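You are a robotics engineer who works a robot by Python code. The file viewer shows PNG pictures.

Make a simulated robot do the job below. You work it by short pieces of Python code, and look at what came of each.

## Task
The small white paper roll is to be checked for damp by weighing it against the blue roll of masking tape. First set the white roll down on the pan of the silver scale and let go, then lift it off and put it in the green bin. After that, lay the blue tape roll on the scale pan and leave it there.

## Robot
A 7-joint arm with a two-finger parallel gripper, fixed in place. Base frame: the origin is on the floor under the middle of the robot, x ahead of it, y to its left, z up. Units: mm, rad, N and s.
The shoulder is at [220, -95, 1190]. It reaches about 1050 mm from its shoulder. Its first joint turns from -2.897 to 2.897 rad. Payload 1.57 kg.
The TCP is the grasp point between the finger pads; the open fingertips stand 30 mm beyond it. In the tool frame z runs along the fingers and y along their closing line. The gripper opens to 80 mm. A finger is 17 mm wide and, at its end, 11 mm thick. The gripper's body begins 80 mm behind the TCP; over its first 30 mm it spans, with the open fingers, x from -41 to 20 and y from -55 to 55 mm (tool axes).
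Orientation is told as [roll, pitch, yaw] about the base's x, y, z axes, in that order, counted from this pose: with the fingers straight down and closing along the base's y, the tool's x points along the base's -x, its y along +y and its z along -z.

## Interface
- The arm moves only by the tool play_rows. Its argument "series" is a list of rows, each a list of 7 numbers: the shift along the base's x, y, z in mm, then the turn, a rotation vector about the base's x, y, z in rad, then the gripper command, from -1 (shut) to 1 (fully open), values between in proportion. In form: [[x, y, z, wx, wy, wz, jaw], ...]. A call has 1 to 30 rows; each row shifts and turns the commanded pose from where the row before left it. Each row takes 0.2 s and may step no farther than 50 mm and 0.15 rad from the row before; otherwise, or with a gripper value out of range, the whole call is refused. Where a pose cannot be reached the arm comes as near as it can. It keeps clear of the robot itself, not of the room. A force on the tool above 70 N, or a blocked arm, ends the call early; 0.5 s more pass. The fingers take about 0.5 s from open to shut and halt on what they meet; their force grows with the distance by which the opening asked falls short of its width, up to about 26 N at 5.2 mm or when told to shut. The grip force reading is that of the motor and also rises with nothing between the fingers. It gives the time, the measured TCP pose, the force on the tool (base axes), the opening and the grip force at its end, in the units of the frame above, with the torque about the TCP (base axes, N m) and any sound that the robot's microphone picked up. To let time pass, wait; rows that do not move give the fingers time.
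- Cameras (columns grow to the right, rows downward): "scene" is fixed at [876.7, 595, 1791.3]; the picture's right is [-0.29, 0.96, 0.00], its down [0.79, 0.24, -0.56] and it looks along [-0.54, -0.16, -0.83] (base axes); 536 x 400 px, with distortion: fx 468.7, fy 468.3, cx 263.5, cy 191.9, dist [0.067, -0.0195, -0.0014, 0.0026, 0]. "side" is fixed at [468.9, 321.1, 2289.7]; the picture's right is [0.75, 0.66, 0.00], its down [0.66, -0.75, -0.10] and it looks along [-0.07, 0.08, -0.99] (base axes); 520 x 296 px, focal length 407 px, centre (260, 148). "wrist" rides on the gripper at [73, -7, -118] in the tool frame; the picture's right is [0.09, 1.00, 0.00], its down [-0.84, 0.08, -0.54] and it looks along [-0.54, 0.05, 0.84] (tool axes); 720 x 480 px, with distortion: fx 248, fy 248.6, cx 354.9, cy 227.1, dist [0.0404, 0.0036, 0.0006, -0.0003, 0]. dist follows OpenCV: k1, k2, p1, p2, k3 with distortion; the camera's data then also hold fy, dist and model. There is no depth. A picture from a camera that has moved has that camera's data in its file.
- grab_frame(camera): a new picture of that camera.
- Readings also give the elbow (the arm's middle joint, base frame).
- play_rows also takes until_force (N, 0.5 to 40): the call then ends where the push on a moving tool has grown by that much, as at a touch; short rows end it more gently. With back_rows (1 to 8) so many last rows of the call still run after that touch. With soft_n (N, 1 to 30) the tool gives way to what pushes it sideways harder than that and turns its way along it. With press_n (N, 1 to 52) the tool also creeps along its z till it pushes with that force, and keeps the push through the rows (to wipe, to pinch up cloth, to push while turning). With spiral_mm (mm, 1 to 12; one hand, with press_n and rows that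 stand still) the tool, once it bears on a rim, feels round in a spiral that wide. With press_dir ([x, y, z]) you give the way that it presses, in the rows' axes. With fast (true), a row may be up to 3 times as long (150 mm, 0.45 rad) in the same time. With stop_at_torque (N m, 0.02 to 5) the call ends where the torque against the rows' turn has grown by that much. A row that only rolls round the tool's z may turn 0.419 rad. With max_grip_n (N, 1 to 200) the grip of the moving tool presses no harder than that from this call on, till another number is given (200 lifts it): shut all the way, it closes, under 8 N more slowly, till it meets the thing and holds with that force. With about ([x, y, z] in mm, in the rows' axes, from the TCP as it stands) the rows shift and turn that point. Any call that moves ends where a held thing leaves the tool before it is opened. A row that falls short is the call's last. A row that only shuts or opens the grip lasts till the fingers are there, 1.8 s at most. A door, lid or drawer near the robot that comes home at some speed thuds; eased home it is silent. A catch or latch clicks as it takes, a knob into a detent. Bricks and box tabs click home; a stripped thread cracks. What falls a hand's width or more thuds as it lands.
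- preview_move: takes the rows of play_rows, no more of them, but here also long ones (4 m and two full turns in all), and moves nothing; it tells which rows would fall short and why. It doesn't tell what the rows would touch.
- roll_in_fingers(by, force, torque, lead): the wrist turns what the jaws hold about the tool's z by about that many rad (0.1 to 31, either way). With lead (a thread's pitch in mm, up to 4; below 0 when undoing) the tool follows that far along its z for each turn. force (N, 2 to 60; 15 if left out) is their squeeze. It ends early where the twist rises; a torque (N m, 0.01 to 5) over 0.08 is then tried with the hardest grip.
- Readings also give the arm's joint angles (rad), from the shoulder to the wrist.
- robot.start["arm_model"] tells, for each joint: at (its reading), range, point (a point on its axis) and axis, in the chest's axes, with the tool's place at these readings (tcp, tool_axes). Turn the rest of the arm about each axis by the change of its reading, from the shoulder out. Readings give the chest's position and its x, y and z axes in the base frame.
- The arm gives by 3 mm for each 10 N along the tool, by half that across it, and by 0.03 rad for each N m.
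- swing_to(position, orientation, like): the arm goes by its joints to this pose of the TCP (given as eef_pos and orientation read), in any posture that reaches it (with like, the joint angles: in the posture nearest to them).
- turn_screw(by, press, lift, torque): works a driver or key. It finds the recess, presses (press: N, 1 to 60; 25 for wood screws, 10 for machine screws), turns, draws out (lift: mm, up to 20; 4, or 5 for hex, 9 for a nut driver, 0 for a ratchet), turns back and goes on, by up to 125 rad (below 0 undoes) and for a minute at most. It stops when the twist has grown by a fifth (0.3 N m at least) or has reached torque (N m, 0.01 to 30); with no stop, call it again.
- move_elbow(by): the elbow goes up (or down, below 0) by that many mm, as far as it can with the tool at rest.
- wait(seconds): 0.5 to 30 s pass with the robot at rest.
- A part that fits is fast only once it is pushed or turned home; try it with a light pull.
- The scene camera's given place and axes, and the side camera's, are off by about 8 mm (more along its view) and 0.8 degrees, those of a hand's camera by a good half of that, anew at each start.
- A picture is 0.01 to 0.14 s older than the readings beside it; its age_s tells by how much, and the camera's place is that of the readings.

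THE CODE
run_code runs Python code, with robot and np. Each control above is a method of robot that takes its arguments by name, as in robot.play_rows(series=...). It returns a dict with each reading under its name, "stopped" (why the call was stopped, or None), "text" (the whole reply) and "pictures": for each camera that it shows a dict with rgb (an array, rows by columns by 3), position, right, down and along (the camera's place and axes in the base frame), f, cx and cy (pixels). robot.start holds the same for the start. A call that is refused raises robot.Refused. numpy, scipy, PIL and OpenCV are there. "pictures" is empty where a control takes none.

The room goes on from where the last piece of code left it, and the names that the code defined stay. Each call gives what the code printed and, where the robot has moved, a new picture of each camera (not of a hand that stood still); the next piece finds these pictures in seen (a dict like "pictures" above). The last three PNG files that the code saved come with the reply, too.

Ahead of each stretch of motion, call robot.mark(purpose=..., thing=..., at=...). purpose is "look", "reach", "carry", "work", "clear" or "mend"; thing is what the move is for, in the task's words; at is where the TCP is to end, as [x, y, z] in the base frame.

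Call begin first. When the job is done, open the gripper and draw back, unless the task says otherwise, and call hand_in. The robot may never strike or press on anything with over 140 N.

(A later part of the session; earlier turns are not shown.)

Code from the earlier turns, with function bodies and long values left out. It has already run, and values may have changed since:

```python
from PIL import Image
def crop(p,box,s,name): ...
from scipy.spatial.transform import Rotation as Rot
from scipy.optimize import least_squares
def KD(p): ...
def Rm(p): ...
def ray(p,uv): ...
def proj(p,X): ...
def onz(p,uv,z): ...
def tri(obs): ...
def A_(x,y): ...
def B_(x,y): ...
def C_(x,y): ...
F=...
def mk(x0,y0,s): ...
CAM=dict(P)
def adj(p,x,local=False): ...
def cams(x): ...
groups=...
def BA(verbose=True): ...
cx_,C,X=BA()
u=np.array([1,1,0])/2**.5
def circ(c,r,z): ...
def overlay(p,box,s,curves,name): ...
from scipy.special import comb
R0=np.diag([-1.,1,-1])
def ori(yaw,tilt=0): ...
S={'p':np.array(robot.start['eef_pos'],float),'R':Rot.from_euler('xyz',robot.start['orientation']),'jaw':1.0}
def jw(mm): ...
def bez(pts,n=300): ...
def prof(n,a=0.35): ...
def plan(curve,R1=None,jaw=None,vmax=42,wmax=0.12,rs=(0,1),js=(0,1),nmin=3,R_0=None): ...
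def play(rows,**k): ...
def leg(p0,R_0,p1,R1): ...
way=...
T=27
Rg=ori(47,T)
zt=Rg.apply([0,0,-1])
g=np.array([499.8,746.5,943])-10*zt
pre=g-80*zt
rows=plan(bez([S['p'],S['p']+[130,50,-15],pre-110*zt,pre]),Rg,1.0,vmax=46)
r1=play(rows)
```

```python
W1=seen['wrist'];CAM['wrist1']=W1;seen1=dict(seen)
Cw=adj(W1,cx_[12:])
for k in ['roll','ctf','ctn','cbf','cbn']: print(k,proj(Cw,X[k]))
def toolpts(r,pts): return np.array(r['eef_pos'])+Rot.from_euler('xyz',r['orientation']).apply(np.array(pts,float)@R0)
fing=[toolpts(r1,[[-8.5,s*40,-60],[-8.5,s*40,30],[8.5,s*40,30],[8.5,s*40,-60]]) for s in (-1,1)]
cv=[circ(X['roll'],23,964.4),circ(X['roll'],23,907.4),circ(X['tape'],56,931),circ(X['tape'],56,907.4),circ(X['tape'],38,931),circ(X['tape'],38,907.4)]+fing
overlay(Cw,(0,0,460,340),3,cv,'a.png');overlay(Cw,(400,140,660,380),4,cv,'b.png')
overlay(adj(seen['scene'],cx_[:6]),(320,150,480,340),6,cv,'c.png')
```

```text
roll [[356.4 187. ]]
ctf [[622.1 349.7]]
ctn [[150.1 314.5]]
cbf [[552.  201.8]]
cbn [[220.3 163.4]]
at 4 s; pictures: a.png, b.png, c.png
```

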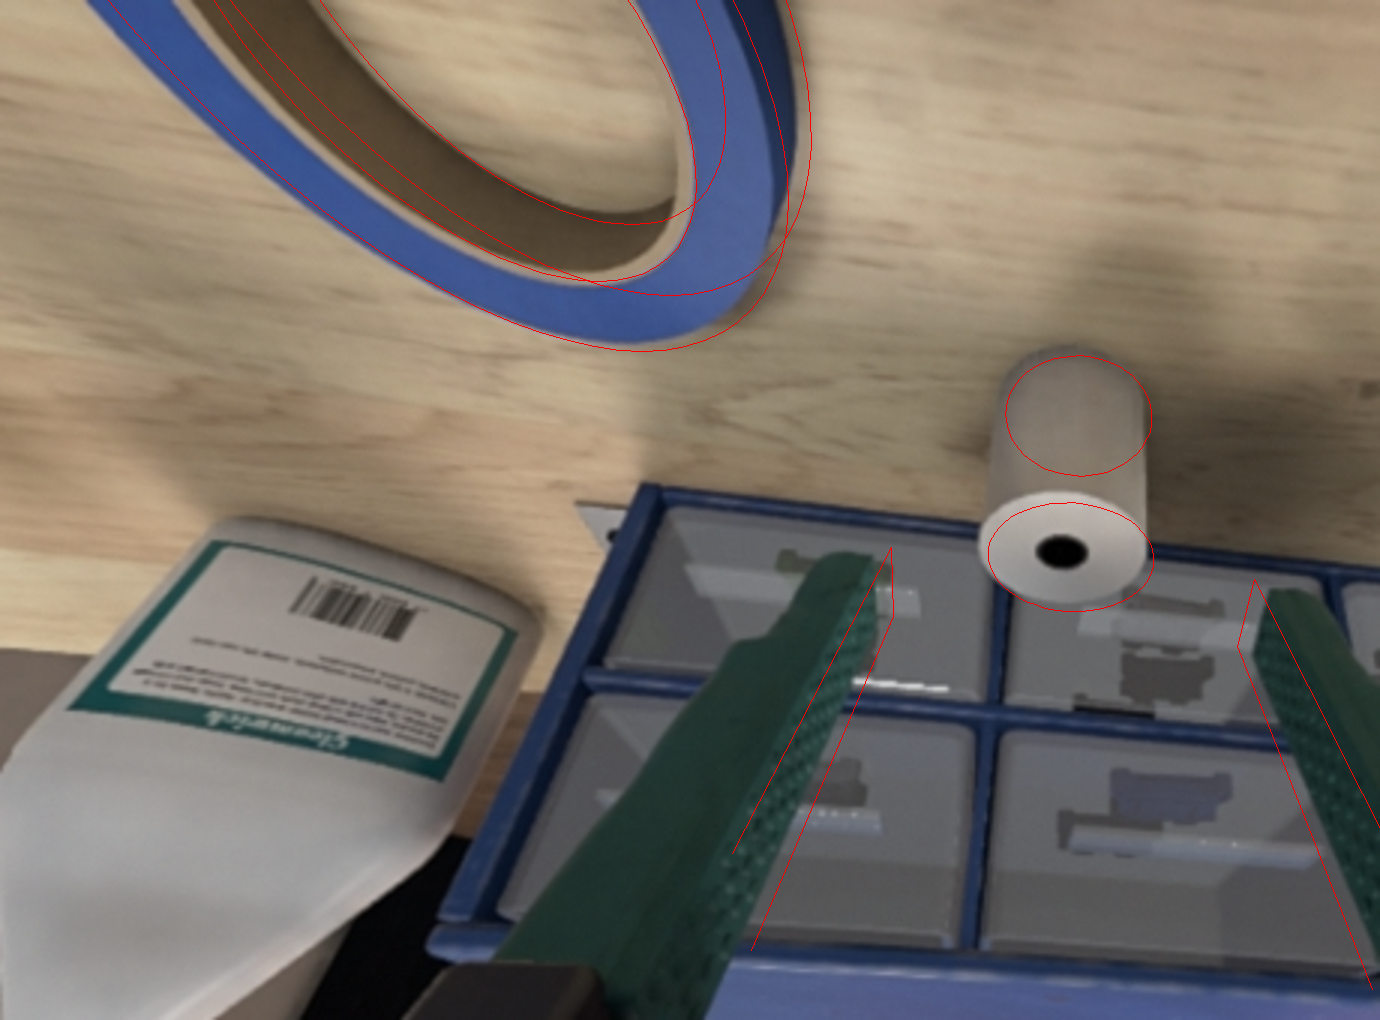

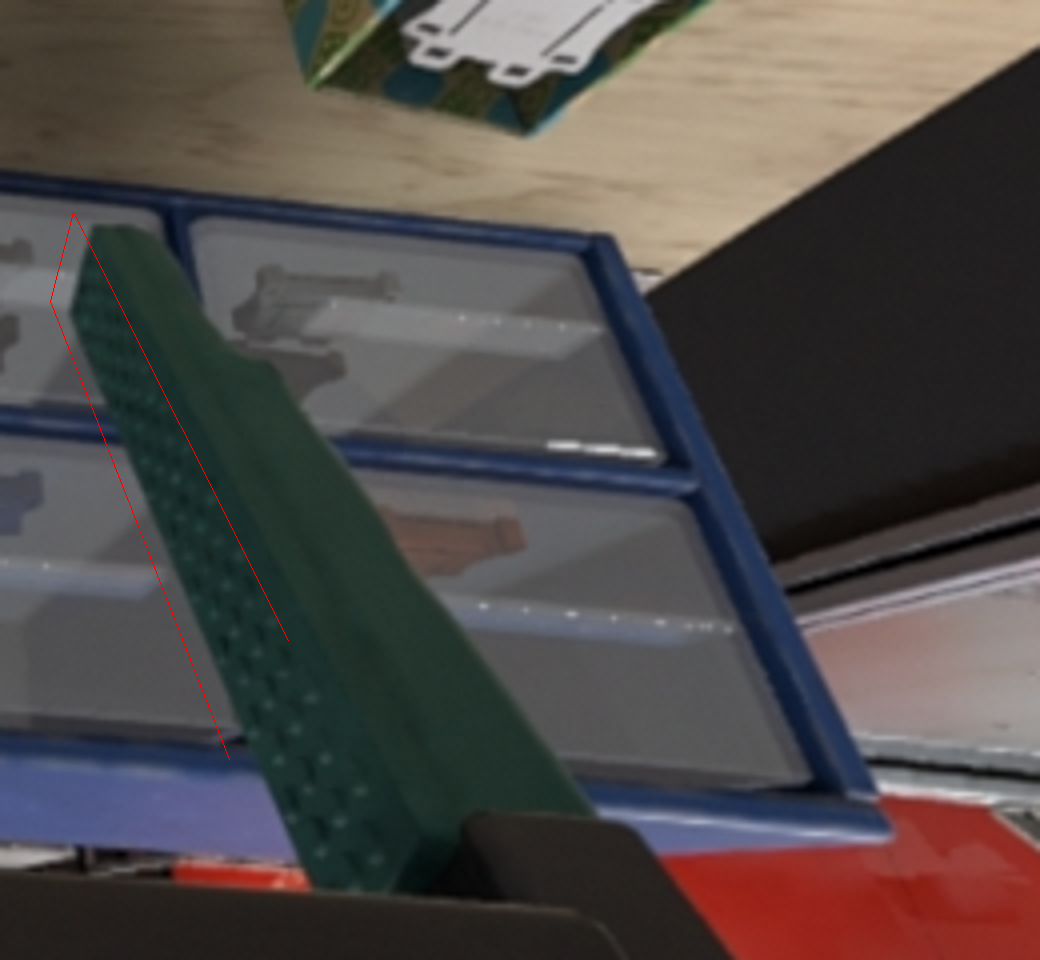

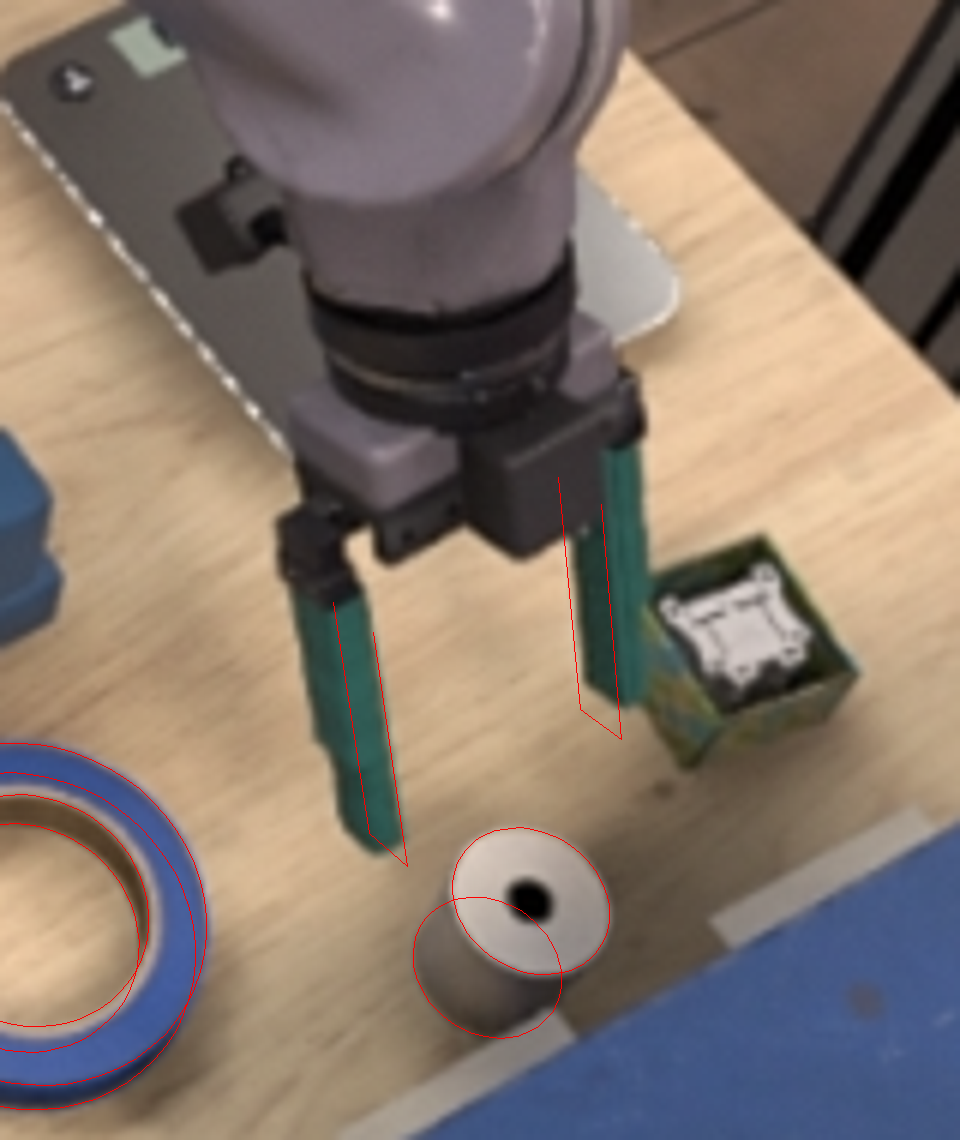

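```python
H_=mk(0,0,3);I_=mk(400,140,4);J_=mk(320,150,6)
F['roll']['wrist1']=H_(1062,552);F['cbn']['wrist1']=H_(641,483);F['ctn']['wrist1']=H_(424,948)
F['cbf']['wrist1']=I_(612,234);F['ctf']['wrist1']=I_(896,836)
tips=[('wrist1',H_(874,556),(1,-1)),('wrist1',I_(93,228),(1,1)),('wrist1',I_(71,314),(-1,1)),('scene',J_(585,680),(1,1)),('scene',J_(622,706),(-1,1)),('scene',J_(403,845),(-1,-1))]
def BA(verbose=True):
    ks=list(F);X0=np.array([tri([(CAM[c],uv) for c,uv in F[k].items()])[0] for k in ks])
    sig=np.array([6,6,9,.011,.011,.011]*2+[3,3,5,.006,.006,.006])
    def res(v):
        C=cams(v[:18]*sig);X=dict(zip(ks,v[20:].reshape(-1,3)));r=list(v[:20])
        for k in ks:
            for c,uv in F[k].items(): r+=list((proj(C[c],X[k])[0]-uv)/0.5)
        for g in groups:
            z=np.array([X[k][2] for k in g]);r+=list((z-z.mean())/0.5)
        r.append((X['screw1'][2]-X['corner'][2]-4)/1.5)
        for c,uv,(a,b) in tips: r+=list((proj(C[c],toolpts(r1,[[8.5*a,b*(40.5+v[18]),28+2*v[19]]]))[0]-uv)/1.0)
        return np.array(r)
    s=least_squares(res,np.r_[np.zeros(20),X0.ravel()],loss='soft_l1',f_scale=2)
    x=s.x[:18]*sig;C=cams(x);X=dict(zip(ks,s.x[20:].reshape(-1,3)))
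    if verbose:
        print(s.x[:18].reshape(3,6),s.x[18:20],s.fun[-12:])
        for k in ks: print(k,X[k],[proj(C[c],X[k])[0]-uv for c,uv in F[k].items()])
    return x,C,X
cx_,C,X=BA()
```

```text
[[-0.2  1.   0.6 -0.5 -0.6  0.7]
 [ 0.5 -0.3  0.7  0.6  0.3  0.4]
 [-0.2 -0.7  1.  -0.4 -0.   0.7]] [ 0.1 -0.9] [-0.2 -0.5  0.4 -0.9 -0.4  1.1  0.1  0.4  0.8  1.   1.1 -0.6]
roll [503.  746.6 959.3] [array([ 0. , -0.1]), array([-0.2,  0.2]), array([ 0.5, -0.1]), array([-0.1, -0. ])]
btn [206.5 548.8 922.2] [array([0.2, 0. ]), array([0.4, 0.1]), array([-0.2, -0.2])]
d1 [180.6 557.2 922.1] [array([0.4, 0.1]), array([ 0.6, -0.4]), array([-0.6, -0.2])]
d2 [137.  599.  922.2] [array([-0.1,  0.2]), array([ 0.7, -0. ]), array([-0.1, -0.3])]
d3 [152.6 615.  922. ] [array([ 0.1, -0.2]), array([-0.5,  0.1]), array([0.1, 0.3])]
d4 [196.8 574.2 922. ] [array([ 0.2, -0.1]), array([-0. , -0.4]), array([-0.3,  0.2])]
corner [ 14.2 646.4 902.7] [array([-1.3, -0.4]), array([-0.9, -0.1]), array([0.8, 0.4])]
screw1 [341.9 524.7 907.1] [array([-0.2,  0.4]), array([-0.2, -0.2]), array([ 0.2, -0.2])]
screw2 [384.8 566.2 907.1] [array([-0.1,  0.1]), array([ 0.1, -0. ])]
m1 [408.9 560.7 994.4] [array([-0.3,  0. ]), array([ 0.1, -0.1]), array([ 0.2, -0.1])]
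m2 [427.5 580.4 994.3] [array([0.1, 0.2]), array([-0.7, -0.3]), array([-0.1,  0.3])]
tape [535.9 602.7 922.1] [array([-0.1,  0. ]), array([ 0.1, -0.2])]
b1 [480.2 213.9 949.2] [array([ 0.1, -0. ]), array([-0. ,  0.2])]
b2 [423.3 297.2 949.2] [array([-0.2,  0.1]), array([-0. , -0.3])]
b3 [543.3 377.3 949.2] [array([0. , 0.1]), array([-0.1,  0. ])]
b4 [599.3 295.5 949.2] [array([-0.1, -0.1]), array([ 0.1, -0.1])]
screw3 [496.  370.2 907. ] [array([ 0.1, -0.2]), array([0.2, 0.2])]
screw4 [539.  412.8 907. ] [array([ 0. , -0.1]), array([0.1, 0.1])]
screw5 [734.5 506.4 907. ] [array([-0. , -0.1]), array([0.3, 0.1])]
ctf [ 373.5  953.7 1059.5] [array([-0.3,  0.5]), array([0.3, 0.2]), array([-0.,  0.])]
ctb [ 484.8 1066.8 1059.8] [array([0.1, 0.3]), array([ 0.1, -0.2])]
ctn [ 645.1  682.4 1059.8] [array([0., 0.]), array([-0.2,  0. ]), array([ 0.1, -0. ])]
cbf [373.4 954.7 902.9] [array([-0. , -0.3]), array([-0.3, -0.7]), array([-0.1,  0.3])]
cbn [645.5 682.5 902.9] [array([0. , 0.3]), array([-0.3,  0.2]), array([ 0.2, -0.1])]
mc [319.1 486.2 934.8] [array([0.2, 0.1]), array([ 0.1, -0. ]), array([-0.3, -0. ])]
at 4 s; pictures: none, as the robot has not moved
```

```python
g=np.array([503,746.6,937])-10*zt
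robot.mark(purpose='reach',thing='white paper roll',at=g.round(1).tolist())
rows=plan(bez([S['p'],g-45*zt,g]),Rg,jw(70),vmax=24)
rows+=[[0,0,0,0,0,0,-1]]
r2=play(rows,max_grip_n=16)
```

```text
6 rows; cmd [499.9 743.3 945.9] [np.float64(-0.0), np.float64(-0.471), np.float64(0.82)] stopped None
t: 7.3
eef_pos: [500.5, 743.0, 947.6]
orientation: [0.0, -0.469, 0.822]
force: [0.4, 0.0, 0.8]
torque: [-0.03, 0.02, -0.03]
width: 44.7
grip_force: 15.4
joint angles: [-1.288, 1.264, 0.037, 0.763, -0.59, 0.841, 0.482]
elbow: [337.1, 315.6, 1279.6]
joints allow a turn about the tool's z of: [2.967, -3.665]
at 7 s; pictures: scene, wrist, side
```

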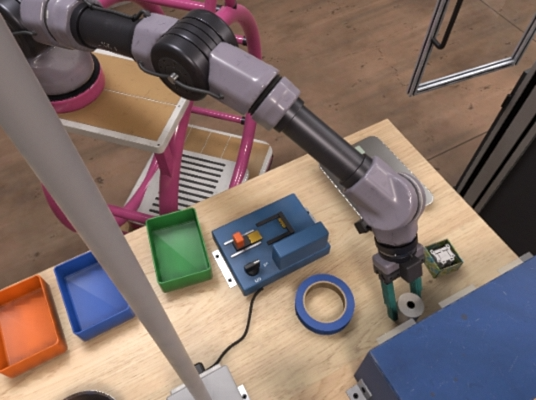

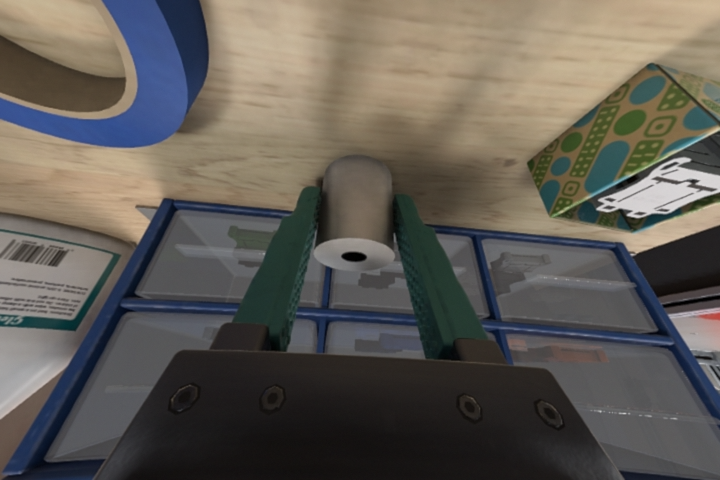

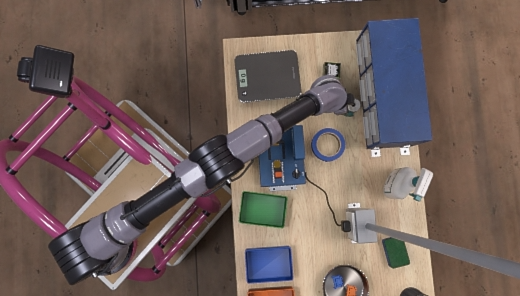

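```python
seen2=dict(seen)
def cc(s): return {'scene':adj(s['scene'],cx_[:6]),'side':adj(s['side'],cx_[6:12]),'wrist':adj(s['wrist'],cx_[12:])}
Q=cc(seen)
cv=[circ(X['roll'],23,959.3),circ(X['roll'],23,902.8),circ(X['roll'],6.5,959.3)]
overlay(Q['wrist'],(280,130,440,290),6,cv,'a.png');overlay(Q['scene'],(370,260,450,340),10,cv,'b.png');overlay(Q['side'],(320,75,380,135),12,cv,'c.png')
```

```text
at 7 s; pictures: a.png, b.png, c.png
```

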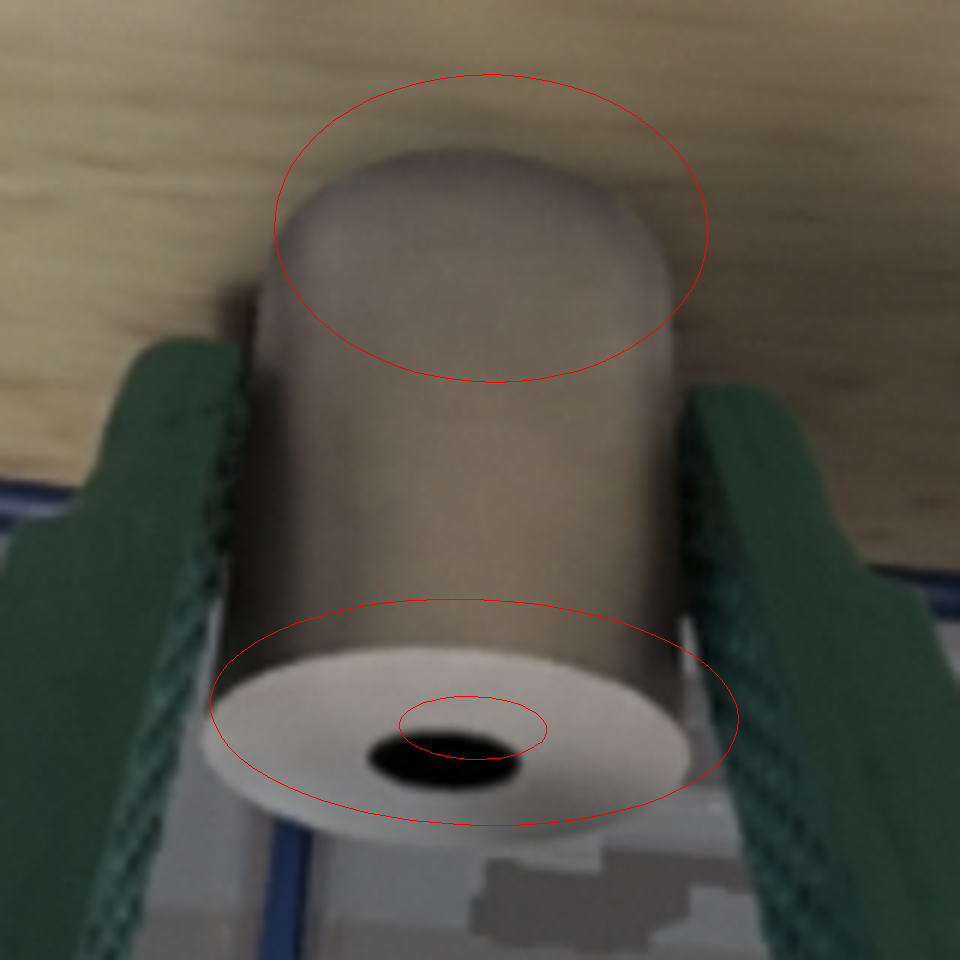

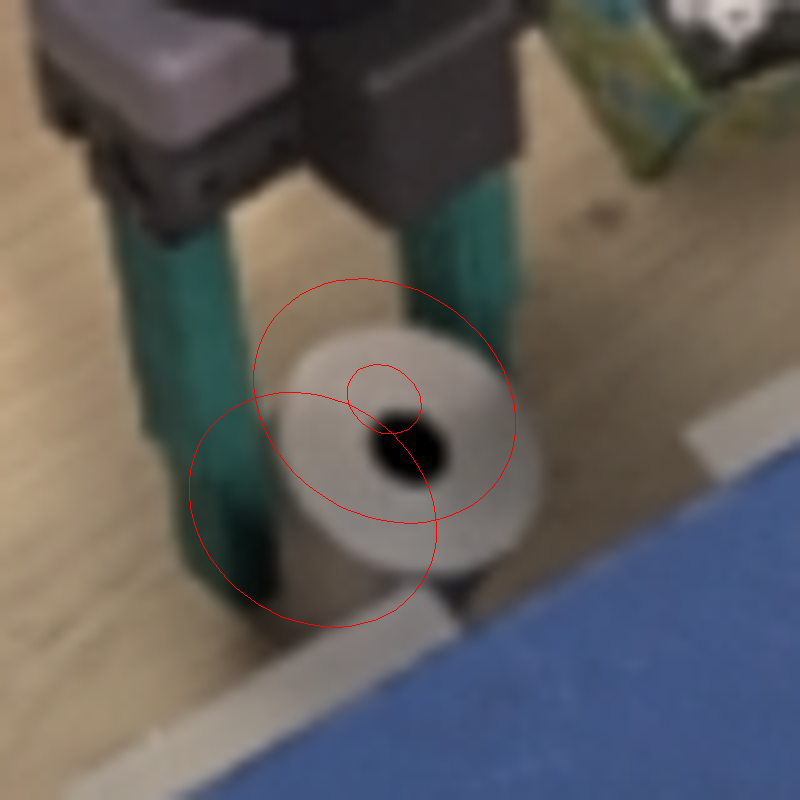

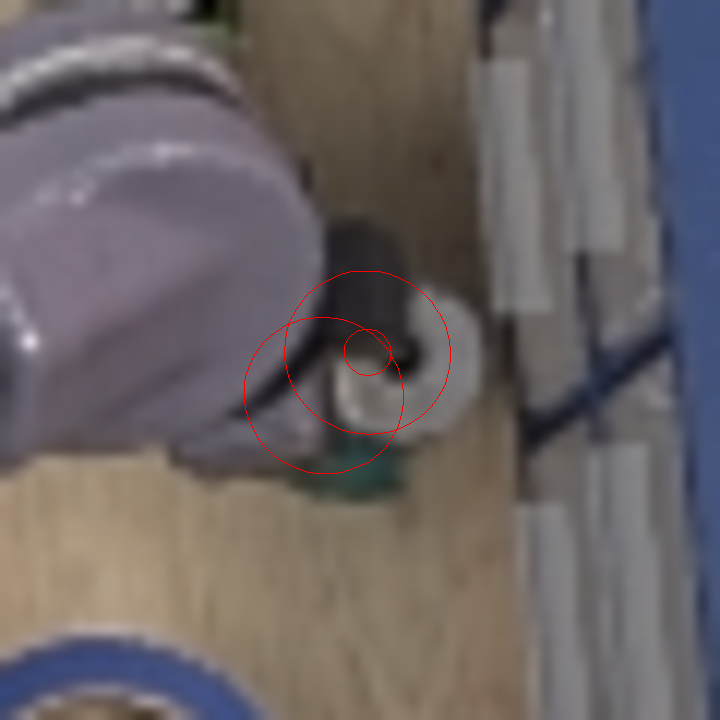

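```python
a_=mk(280,130,6);b_=mk(370,260,10);c_=mk(320,75,12)
top,e=tri([(Q['wrist'],a_(446,760)),(Q['scene'],b_(409,448)),(Q['side'],c_(400,360))]);print(top,e,top-X['roll'])
cv=[circ(top,23,top[2]),circ(top,23,top[2]-56.5),circ(top,6.5,top[2])]+[toolpts(r2,[[-8.5,s*23,-60],[-8.5,s*23,27],[8.5,s*23,27],[8.5,s*23,-60]]) for s in (-1,1)]
overlay(Q['wrist'],(280,130,440,290),6,cv,'a.png');overlay(Q['scene'],(370,260,450,340),10,cv,'b.png')
cv=[circ(X['tape'],56,926.8),circ(X['tape'],56,902.8),circ(X['tape'],38,926.8),circ(X['tape'],38,902.8),np.linspace(X['cbf'],X['cbn'],10)]
overlay(Q['wrist'],(0,0,720,300),2,cv,'c.png')
```

```text
[510.7 751.8 958.4] [array([-0.7, -0.1]), array([-0.2,  0. ]), array([ 0. , -0.2])] [ 7.7  5.2 -0.9]
at 7 s; pictures: a.png, b.png, c.png
```

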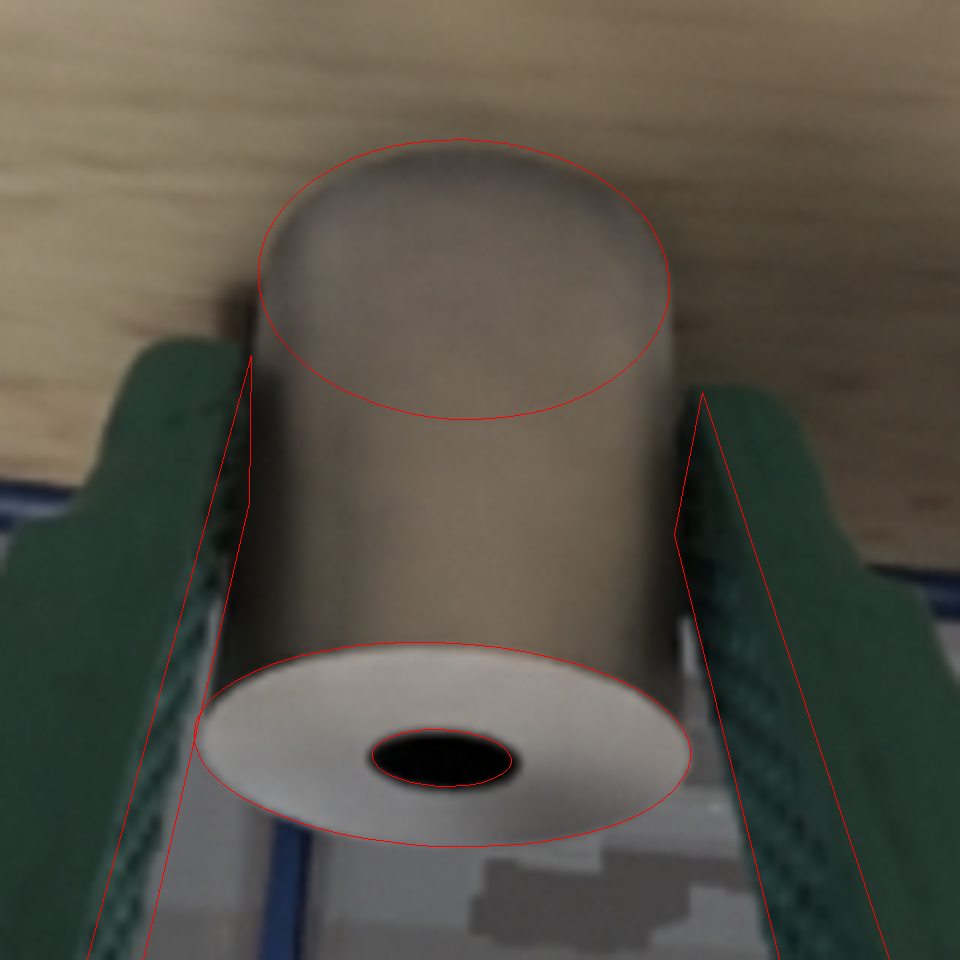

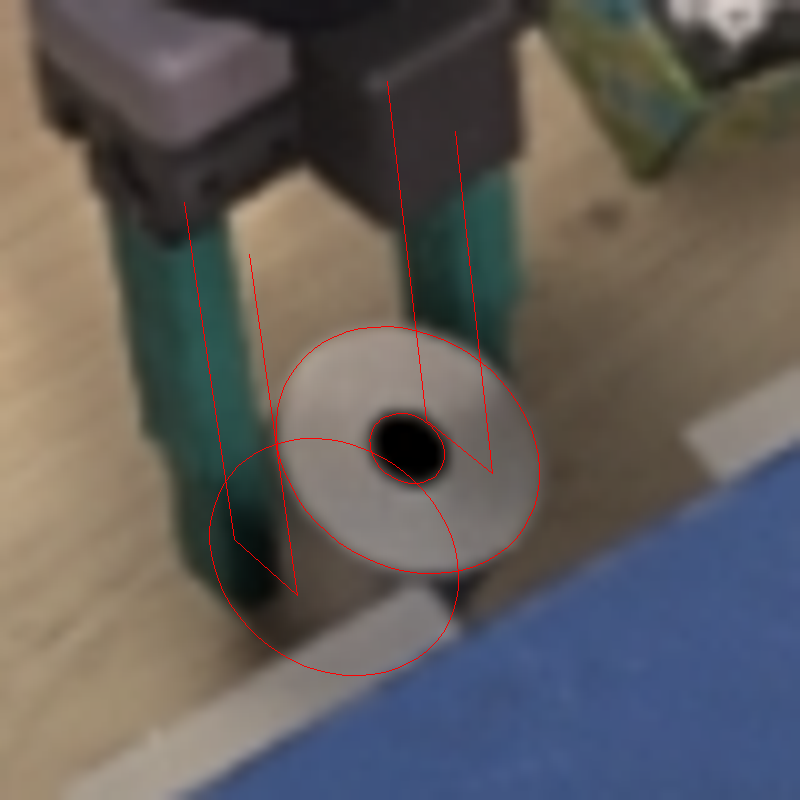

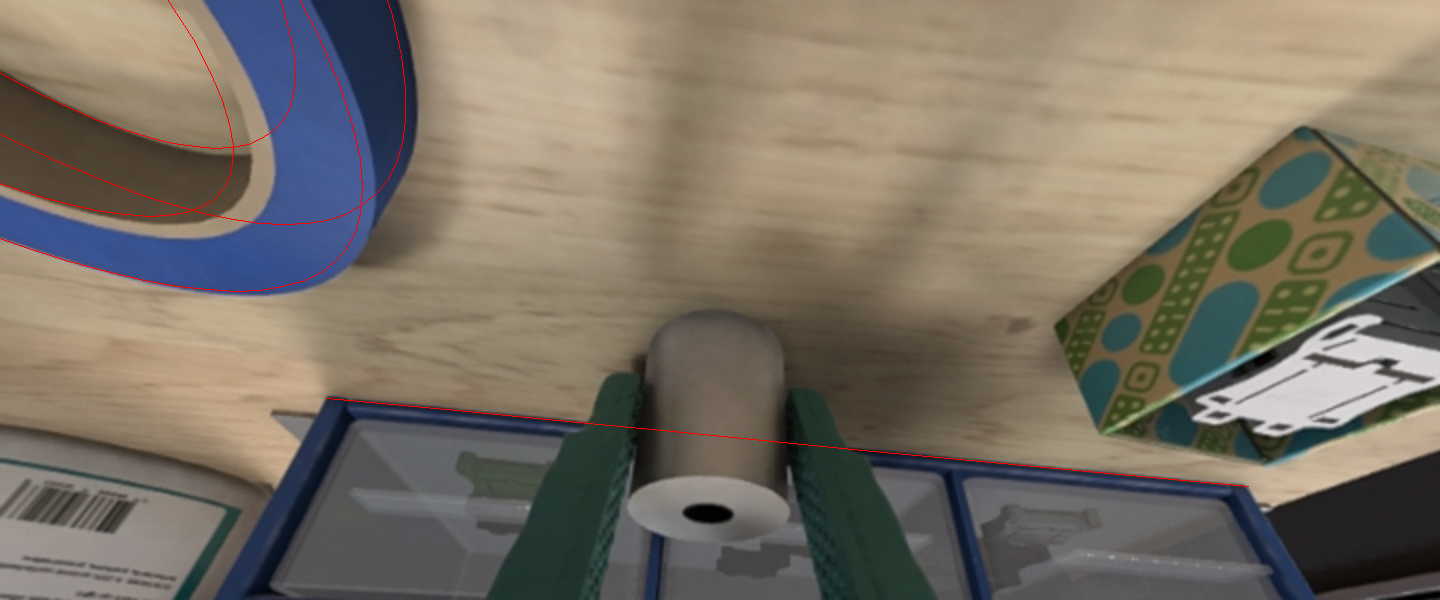

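```python
def hole(p,c,r=16):
    x0,y0=int(c[0])-r,int(c[1])-r//2-1
    a=p['rgb'][y0:y0+r+3,x0:x0+2*r+1].astype(float).mean(2);m=np.clip(60-a,0,None)
    yy,xx=np.mgrid[:a.shape[0],:a.shape[1]];return [round(x0+(m*xx).sum()/m.sum(),2),round(y0+(m*yy).sum()/m.sum(),2)]
print(r2['pictures'].keys())
gf=robot.grab_frame(camera='wrist');print(gf['text'])
for p in [r2['pictures'].get('wrist'),seen2['wrist'],gf['pictures']['wrist']]:
    if p is not None: print(hole(p,(354,256)))
```

```text
dict_keys([])
taken
[np.float64(353.77), np.float64(256.41)]
[np.float64(353.76), np.float64(256.41)]
at 7 s; pictures: none, as the robot has not moved
```

```python
sc=np.array([onz(C['scene'],A_(*p),922.1) for p in [(185,265),(470,113),(782,455),(470,622)]]);print(sc,sc.mean(0))
pan=sc.mean(0)+12*u;print(pan)
Rs=ori(85,T);hd=np.array([np.cos(np.radians(85)),np.sin(np.radians(85)),0])
ps=pan-13.4*hd;ps[2]=966.5
robot.mark(purpose='carry',thing='white paper roll',at=ps.round(1).tolist())
e=ps+[0,0,7]
rows=plan(bez([S['p'],S['p']+[-15,-20,115],e+[15,0,75],e]),Rs,-1,vmax=38,rs=(0.12,0.95))
r3=play(rows)
```

```text
[[214.5 514.5 922.1]
 [ 87.4 624.3 922.1]
 [244.5 783.6 922.1]
 [363.8 669.5 922.1]] [227.6 648.  922.1]
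[236.  656.4 922.1]
13 rows; cmd [234.9 643.1 973.5] [np.float64(0.0), np.float64(-0.471), np.float64(1.484)] stopped None
t: 10.3
eef_pos: [234.7, 643.0, 974.9]
orientation: [-0.004, -0.472, 1.484]
force: [0.2, -0.2, -0.4]
torque: [-0.02, -0.01, -0.02]
width: 44.7
grip_force: 15.2
joint angles: [-1.464, 0.862, 0.148, 1.581, -0.625, 0.307, 0.469]
elbow: [253.3, 257.9, 1442.0]
joints allow a turn about the tool's z of: [4.014, -3.84]
at 10 s; pictures: scene, wrist, side
```

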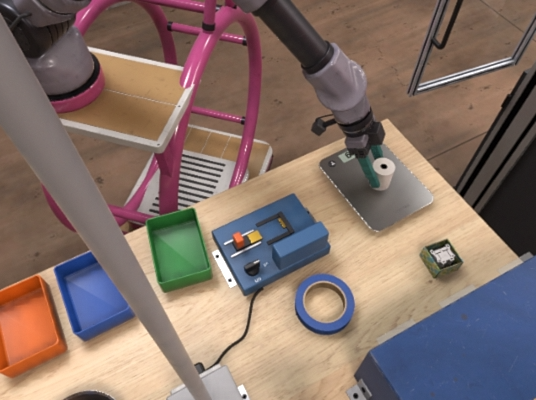

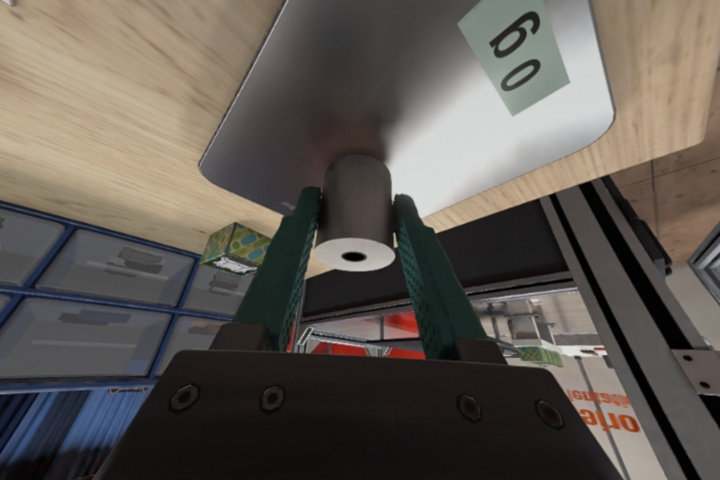

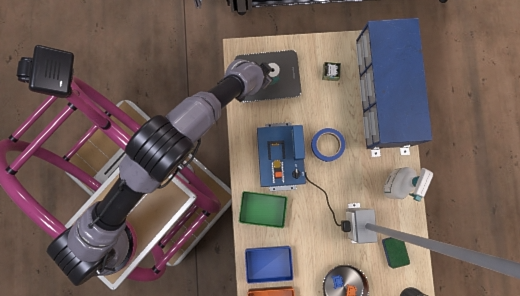

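```python
seen3=dict(seen);Q=cc(seen)
for k,uv in [('d2',(571,82)),('d3',(513,116)),('d4',(457,24))]:
    print(k,tri([(Q['wrist'],np.array(uv,float))]*3+[(C[c],q) for c,q in F[k].items()])[0])
r4=play([[0,0,-d,0,0,0,-1] for d in (3,2.5,1.5,1,1,1,1,1)],until_force=1.5)
```

```text
d2 [136.5 598.1 919.6]
d3 [152.9 615.1 919.2]
d4 [197.2 573.9 920.6]
8 rows; cmd [234.5 642.3 964.3] [np.float64(-0.002), np.float64(-0.472), np.float64(1.482)] stopped stopped in row 8: the force on the tool changed by as much as was asked; the commanded pose now lies on the row's line, as far along as the tool got
t: 12.5
eef_pos: [234.5, 642.3, 964.3]
orientation: [-0.002, -0.472, 1.482]
force: [0.5, 0.5, 0.9]
torque: [-0.03, 0.01, 0.0]
width: 44.7
grip_force: 15.2
joint angles: [-1.475, 0.878, 0.134, 1.58, -0.623, 0.288, 0.485]
elbow: [247.9, 261.2, 1436.1]
joints allow a turn about the tool's z of: [4.014, -3.84]
at 12 s; pictures: scene, wrist, side
```

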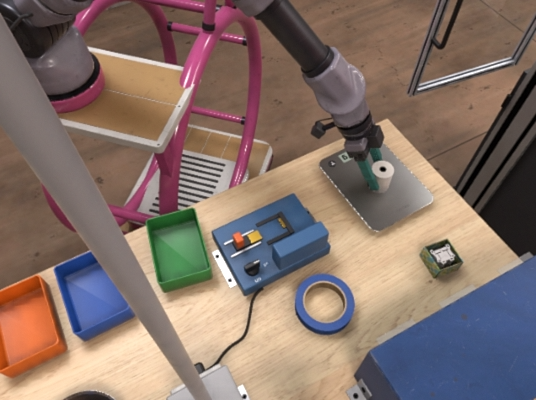

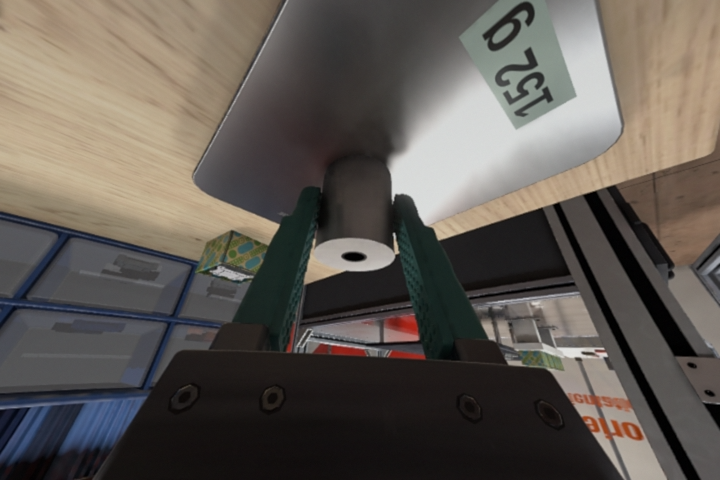

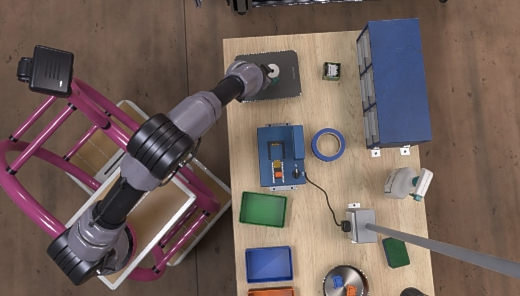

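```python
robot.mark(purpose='clear',thing='white paper roll',at=S['p'].round(1).tolist())
r5=play([[0,0,0,0,0,0,1]])
ga=robot.grab_frame(camera='wrist')['pictures']['wrist'];Image.fromarray(ga['rgb']).save('a.png')
r5=robot.wait(seconds=2.0);print(r5['text'])
```

```text
1 rows; cmd [234.5 642.3 964.3] [np.float64(-0.002), np.float64(-0.472), np.float64(1.482)] stopped None
t: 13.2
eef_pos: [234.5, 641.9, 963.9]
orientation: [-0.002, -0.472, 1.482]
force: [-0.1, 0.4, 0.1]
mean force: [-0.31, 0.49, 0.32]
torque: [-0.04, 0.01, 0.0]
width: 79.4
grip_force: 0.0
joint angles: [-1.473, 0.878, 0.134, 1.581, -0.621, 0.288, 0.483]
elbow: [247.9, 261.2, 1436.1]
joints allow a turn about the tool's z of: [4.014, -3.84]

t: 15.2
eef_pos: [234.5, 642.0, 964.0]
orientation: [-0.002, -0.472, 1.482]
force: [0.8, 0.6, -0.6]
mean force: [0.13, -0.01, -0.14]
torque: [0.02, 0.01, 0.0]
width: 79.4
grip_force: 0.0
joint angles: [-1.473, 0.878, 0.134, 1.581, -0.621, 0.288, 0.483]
elbow: [247.9, 261.2, 1436.1]
chest position: [221.0, 0.6, 1189.5]
chest axes: [[1.0, 0.0, -0.0006], [0.0, 1.0, -0.0009], [0.0006, 0.0009, 1.0]]
at 15 s; pictures: scene, wrist, side, a.png
```

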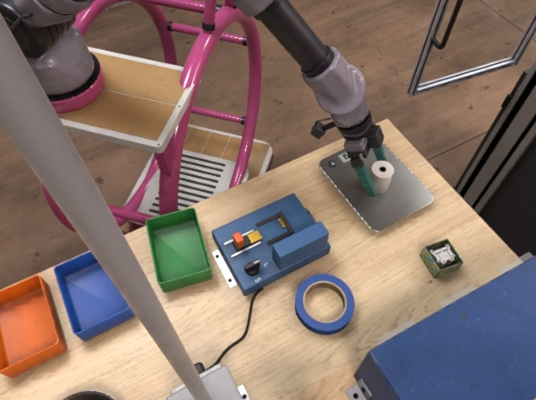

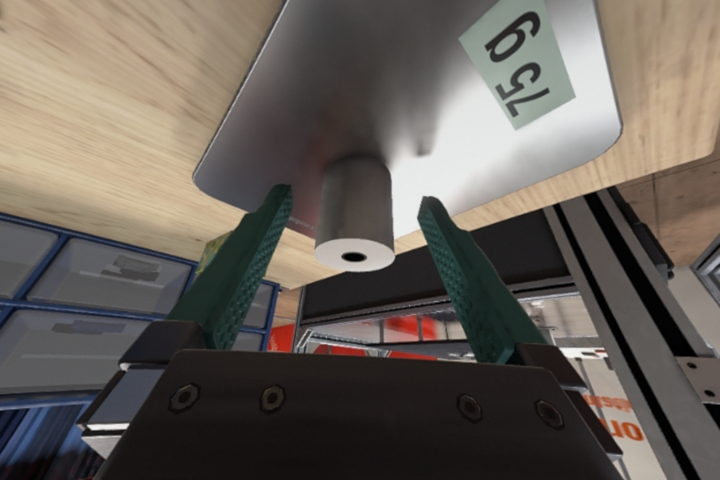

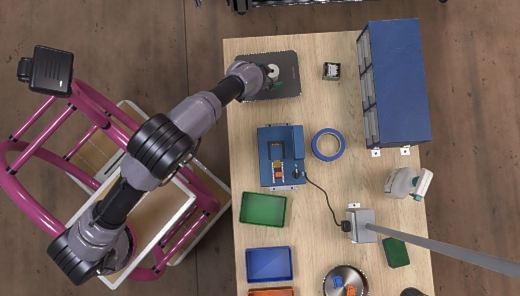

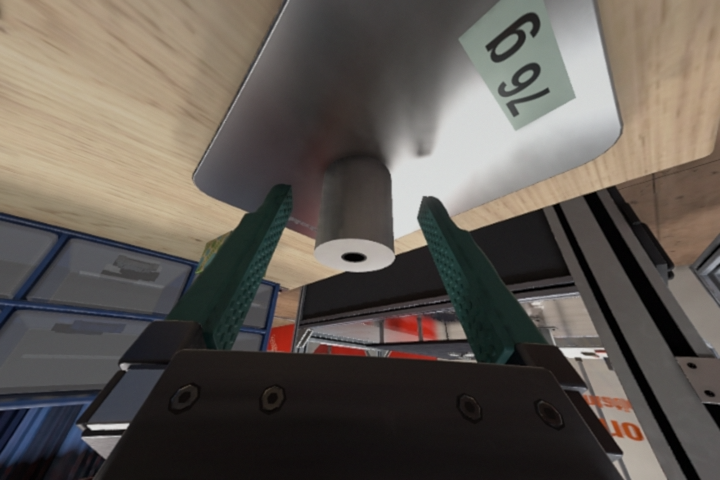

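```python
Q=cc(seen);tp=onz(Q['wrist'],np.array(hole(Q['wrist'],(354,256))),975.5);print(tp,(tp-S['p'])@hd,np.cross(hd,tp-S['p'])[2])
g2=S['p']+7*hd
robot.mark(purpose='reach',thing='white paper roll',at=g2.round(1).tolist())
rows=[list(3.5*hd)+[0,0,0,jw(70)],list(3.5*hd)+[0,0,0,jw(60)],[0,0,0,0,0,0,-1]]
r6=play(rows,max_grip_n=16)
```

```text
[235.4 658.6 975.5] 16.29543251252282 0.5383179357692879
3 rows; cmd [235.1 649.3 964.3] [np.float64(-0.002), np.float64(-0.472), np.float64(1.482)] stopped None
t: 17.6
eef_pos: [236.1, 649.2, 965.3]
orientation: [0.0, -0.466, 1.485]
force: [-1.6, 0.0, 0.3]
torque: [0.02, 0.0, 0.01]
width: 45.0
grip_force: 15.0
joint angles: [-1.457, 0.892, 0.155, 1.55, -0.623, 0.314, 0.457]
elbow: [256.9, 265.3, 1434.0]
joints allow a turn about the tool's z of: [4.014, -3.84]
at 18 s; pictures: scene, wrist, side
```

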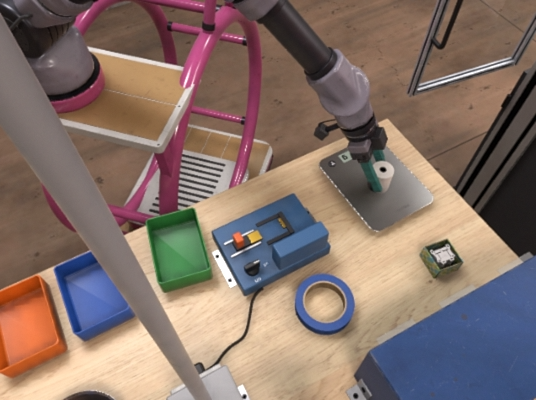

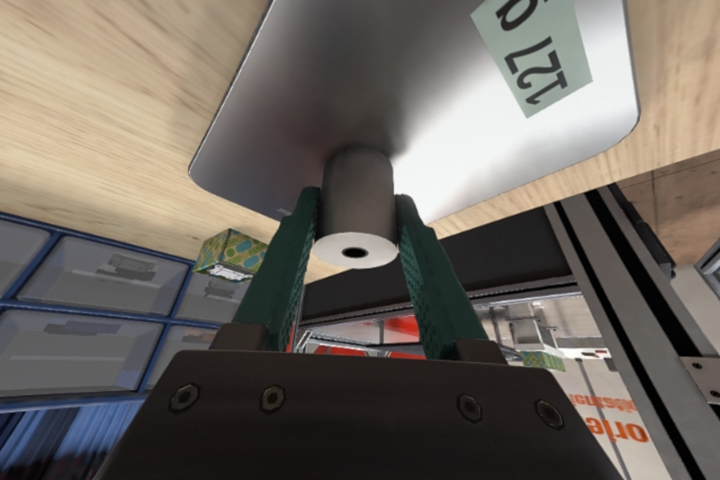

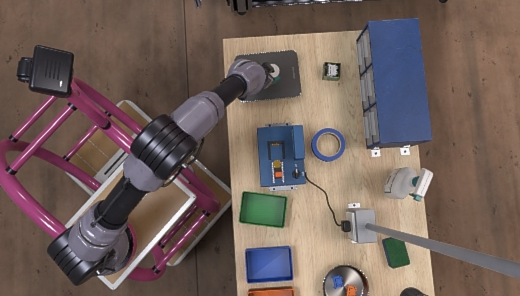

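```python
bc=np.mean([X[k] for k in ['b1','b2','b3','b4']],0)
Rb=ori(116,T);hb=np.array([np.cos(np.radians(116)),np.sin(np.radians(116)),0])
pb=bc-9*hb;pb[2]=950
e=pb+[0,0,8];p0=S['p']
cur=bez([p0,p0+[0,0,120],(p0+e)/2+[0,0,130],e+[0,0,170],e+[0,0,110],e])
rows=plan(cur,Rb,-1,vmax=46,rs=(0.08,0.85))
print(p0+np.cumsum(np.array(rows)[:,:3],0))
pv=robot.preview_move(series=rows)['text'];print(pv)
if 'every row' in pv:
    robot.mark(purpose='carry',thing='white paper roll',at=pb.round(1).tolist())
    r7=play(rows)
```

```text
[[ 235.2  649.1  969.9]
 [ 237.1  646.7  985.8]
 [ 244.6  637.  1008.5]
 [ 260.1  617.1 1031.1]
 [ 281.7  589.2 1049.6]
 [ 306.8  556.8 1063.9]
 [ 333.2  522.8 1074.5]
 [ 360.   488.2 1082.2]
 [ 387.1  453.4 1087.3]
 [ 414.2  418.4 1089.7]
 [ 441.4  383.4 1088.8]
 [ 468.3  348.7 1082.7]
 [ 492.9  316.9 1067. ]
 [ 509.   296.2 1037.7]
 [ 514.4  289.3 1005.2]
 [ 515.4  288.   979.5]
 [ 515.5  287.9  963.4]
 [ 515.5  287.9  958. ]]
every row is in reach
18 rows; cmd [515.5 287.9 958. ] [np.float64(0.0), np.float64(-0.471), np.float64(2.025)] stopped None
t: 22.4
eef_pos: [516.3, 286.5, 958.3]
orientation: [0.007, -0.468, 2.029]
force: [-0.3, -1.5, -1.0]
torque: [-0.03, 0.02, 0.01]
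width: 45.0
grip_force: 15.7
joint angles: [-0.012, 0.866, 0.862, 2.19, -0.714, 0.302, -0.86]
elbow: [569.8, -58.9, 1452.1]
joints allow a turn about the tool's z of: [5.76, -2.443]
at 22 s; pictures: scene, wrist, side
```

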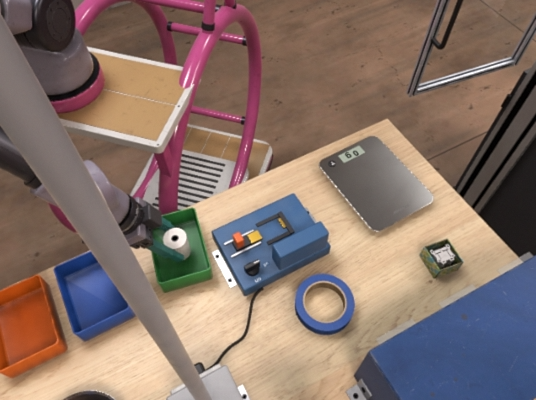

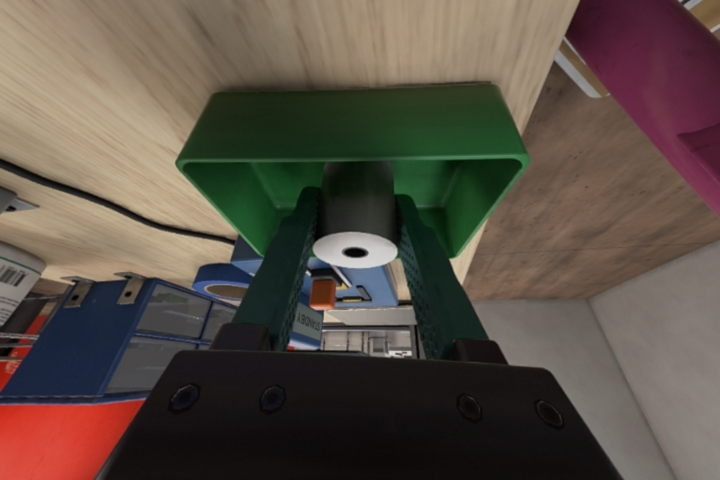

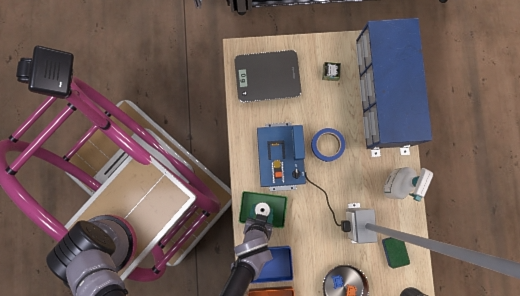

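```python
r8=play([[0,0,-d,0,0,0,-1] for d in (3,3,2,1.5,1.2,1.2,1.2,1.2)],until_force=1.5)
```

```text
8 rows; cmd [515.3 288.  951.5] [np.float64(0.007), np.float64(-0.468), np.float64(2.029)] stopped stopped in row 5: the force on the tool changed by as much as was asked; the commanded pose now lies on the row's line, as far along as the tool got
t: 23.9
eef_pos: [515.3, 288.0, 951.5]
orientation: [0.007, -0.468, 2.029]
force: [-0.2, -0.4, -0.2]
torque: [-0.04, 0.01, 0.0]
width: 45.0
grip_force: 15.7
joint angles: [-0.03, 0.876, 0.84, 2.187, -0.717, 0.283, -0.852]
elbow: [572.6, -57.5, 1448.9]
joints allow a turn about the tool's z of: [5.76, -2.618]
at 24 s; pictures: scene, wrist, side
```

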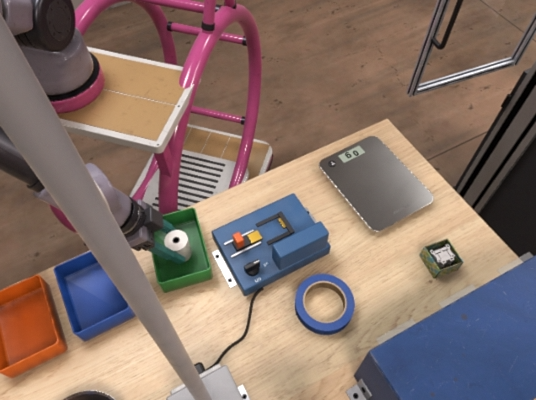

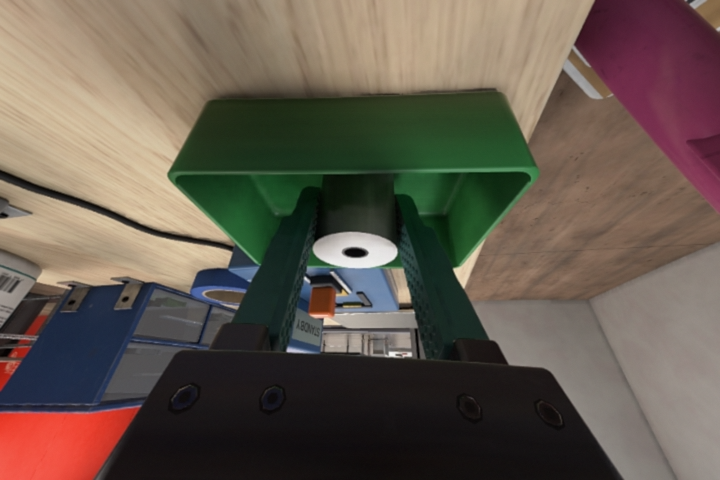

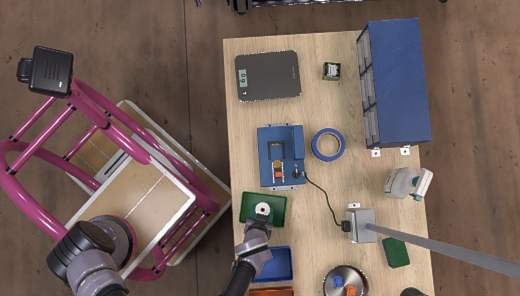

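```python
r=robot.wait(seconds=0.6);print(r['text'])
# tape fit from earlier pictures
Q1=cc(seen1);Q2=cc(seen2)
def fitc(pts):
    pts=np.array(pts)[:,:2];s=least_squares(lambda v:np.linalg.norm(pts-v[:2],axis=1)-v[2],[535,603,50]);return s.x,np.abs(s.fun).max()
k_=mk(285,260,8);l_=mk(300,85,10);m_=mk(0,0,2)
for z in (924,926.5,929):
    print(z,fitc([onz(C['scene'],k_(*p),z) for p in [(300,107),(80,320),(559,350),(335,570),(150,165),(480,180)]]),
      fitc([onz(C['side'],l_(*p),z) for p in [(285,430),(455,598),(290,764),(122,595)]]),
      fitc([onz(Q1['wrist'],H_(*p),z) for p in [(88,0),(300,205),(480,308),(630,343),(730,305),(773,200),(725,0)]]))
```

```text
t: 24.5
eef_pos: [516.7, 287.7, 951.8]
orientation: [0.007, -0.468, 2.029]
force: [0.6, 0.0, -0.5]
mean force: [0.13, -0.2, 0.11]
torque: [0.0, 0.01, 0.03]
width: 45.0
grip_force: 15.5
joint angles: [-0.03, 0.878, 0.841, 2.185, -0.717, 0.286, -0.852]
elbow: [571.4, -53.7, 1445.6]
chest position: [221.4, -0.6, 1188.8]
chest axes: [[1.0, 0.0, -0.001], [0.0, 1.0, 0.0001], [0.001, -0.0001, 1.0]]
924 (array([535. , 603.3,  56.6]), np.float64(0.4362821044278604)) (array([536.8, 603.2,  56.4]), np.float64(0.28310597370343515)) (array([538.3, 604.3,  56.8]), np.float64(0.8795733368404512))
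926.5 (array([536. , 603.3,  56.5]), np.float64(0.43501306733028144)) (array([536.7, 602.7,  56.3]), np.float64(0.2825853064661743)) (array([536.2, 604.7,  56. ]), np.float64(0.8665090975539371))
929 (array([537. , 603.2,  56.3]), np.float64(0.43374402758603736)) (array([536.6, 602.2,  56.2]), np.float64(0.28206463914143853)) (array([534.2, 605. ,  55.1]), np.float64(0.853445100288809))
at 24 s; pictures: scene, wrist, side
```

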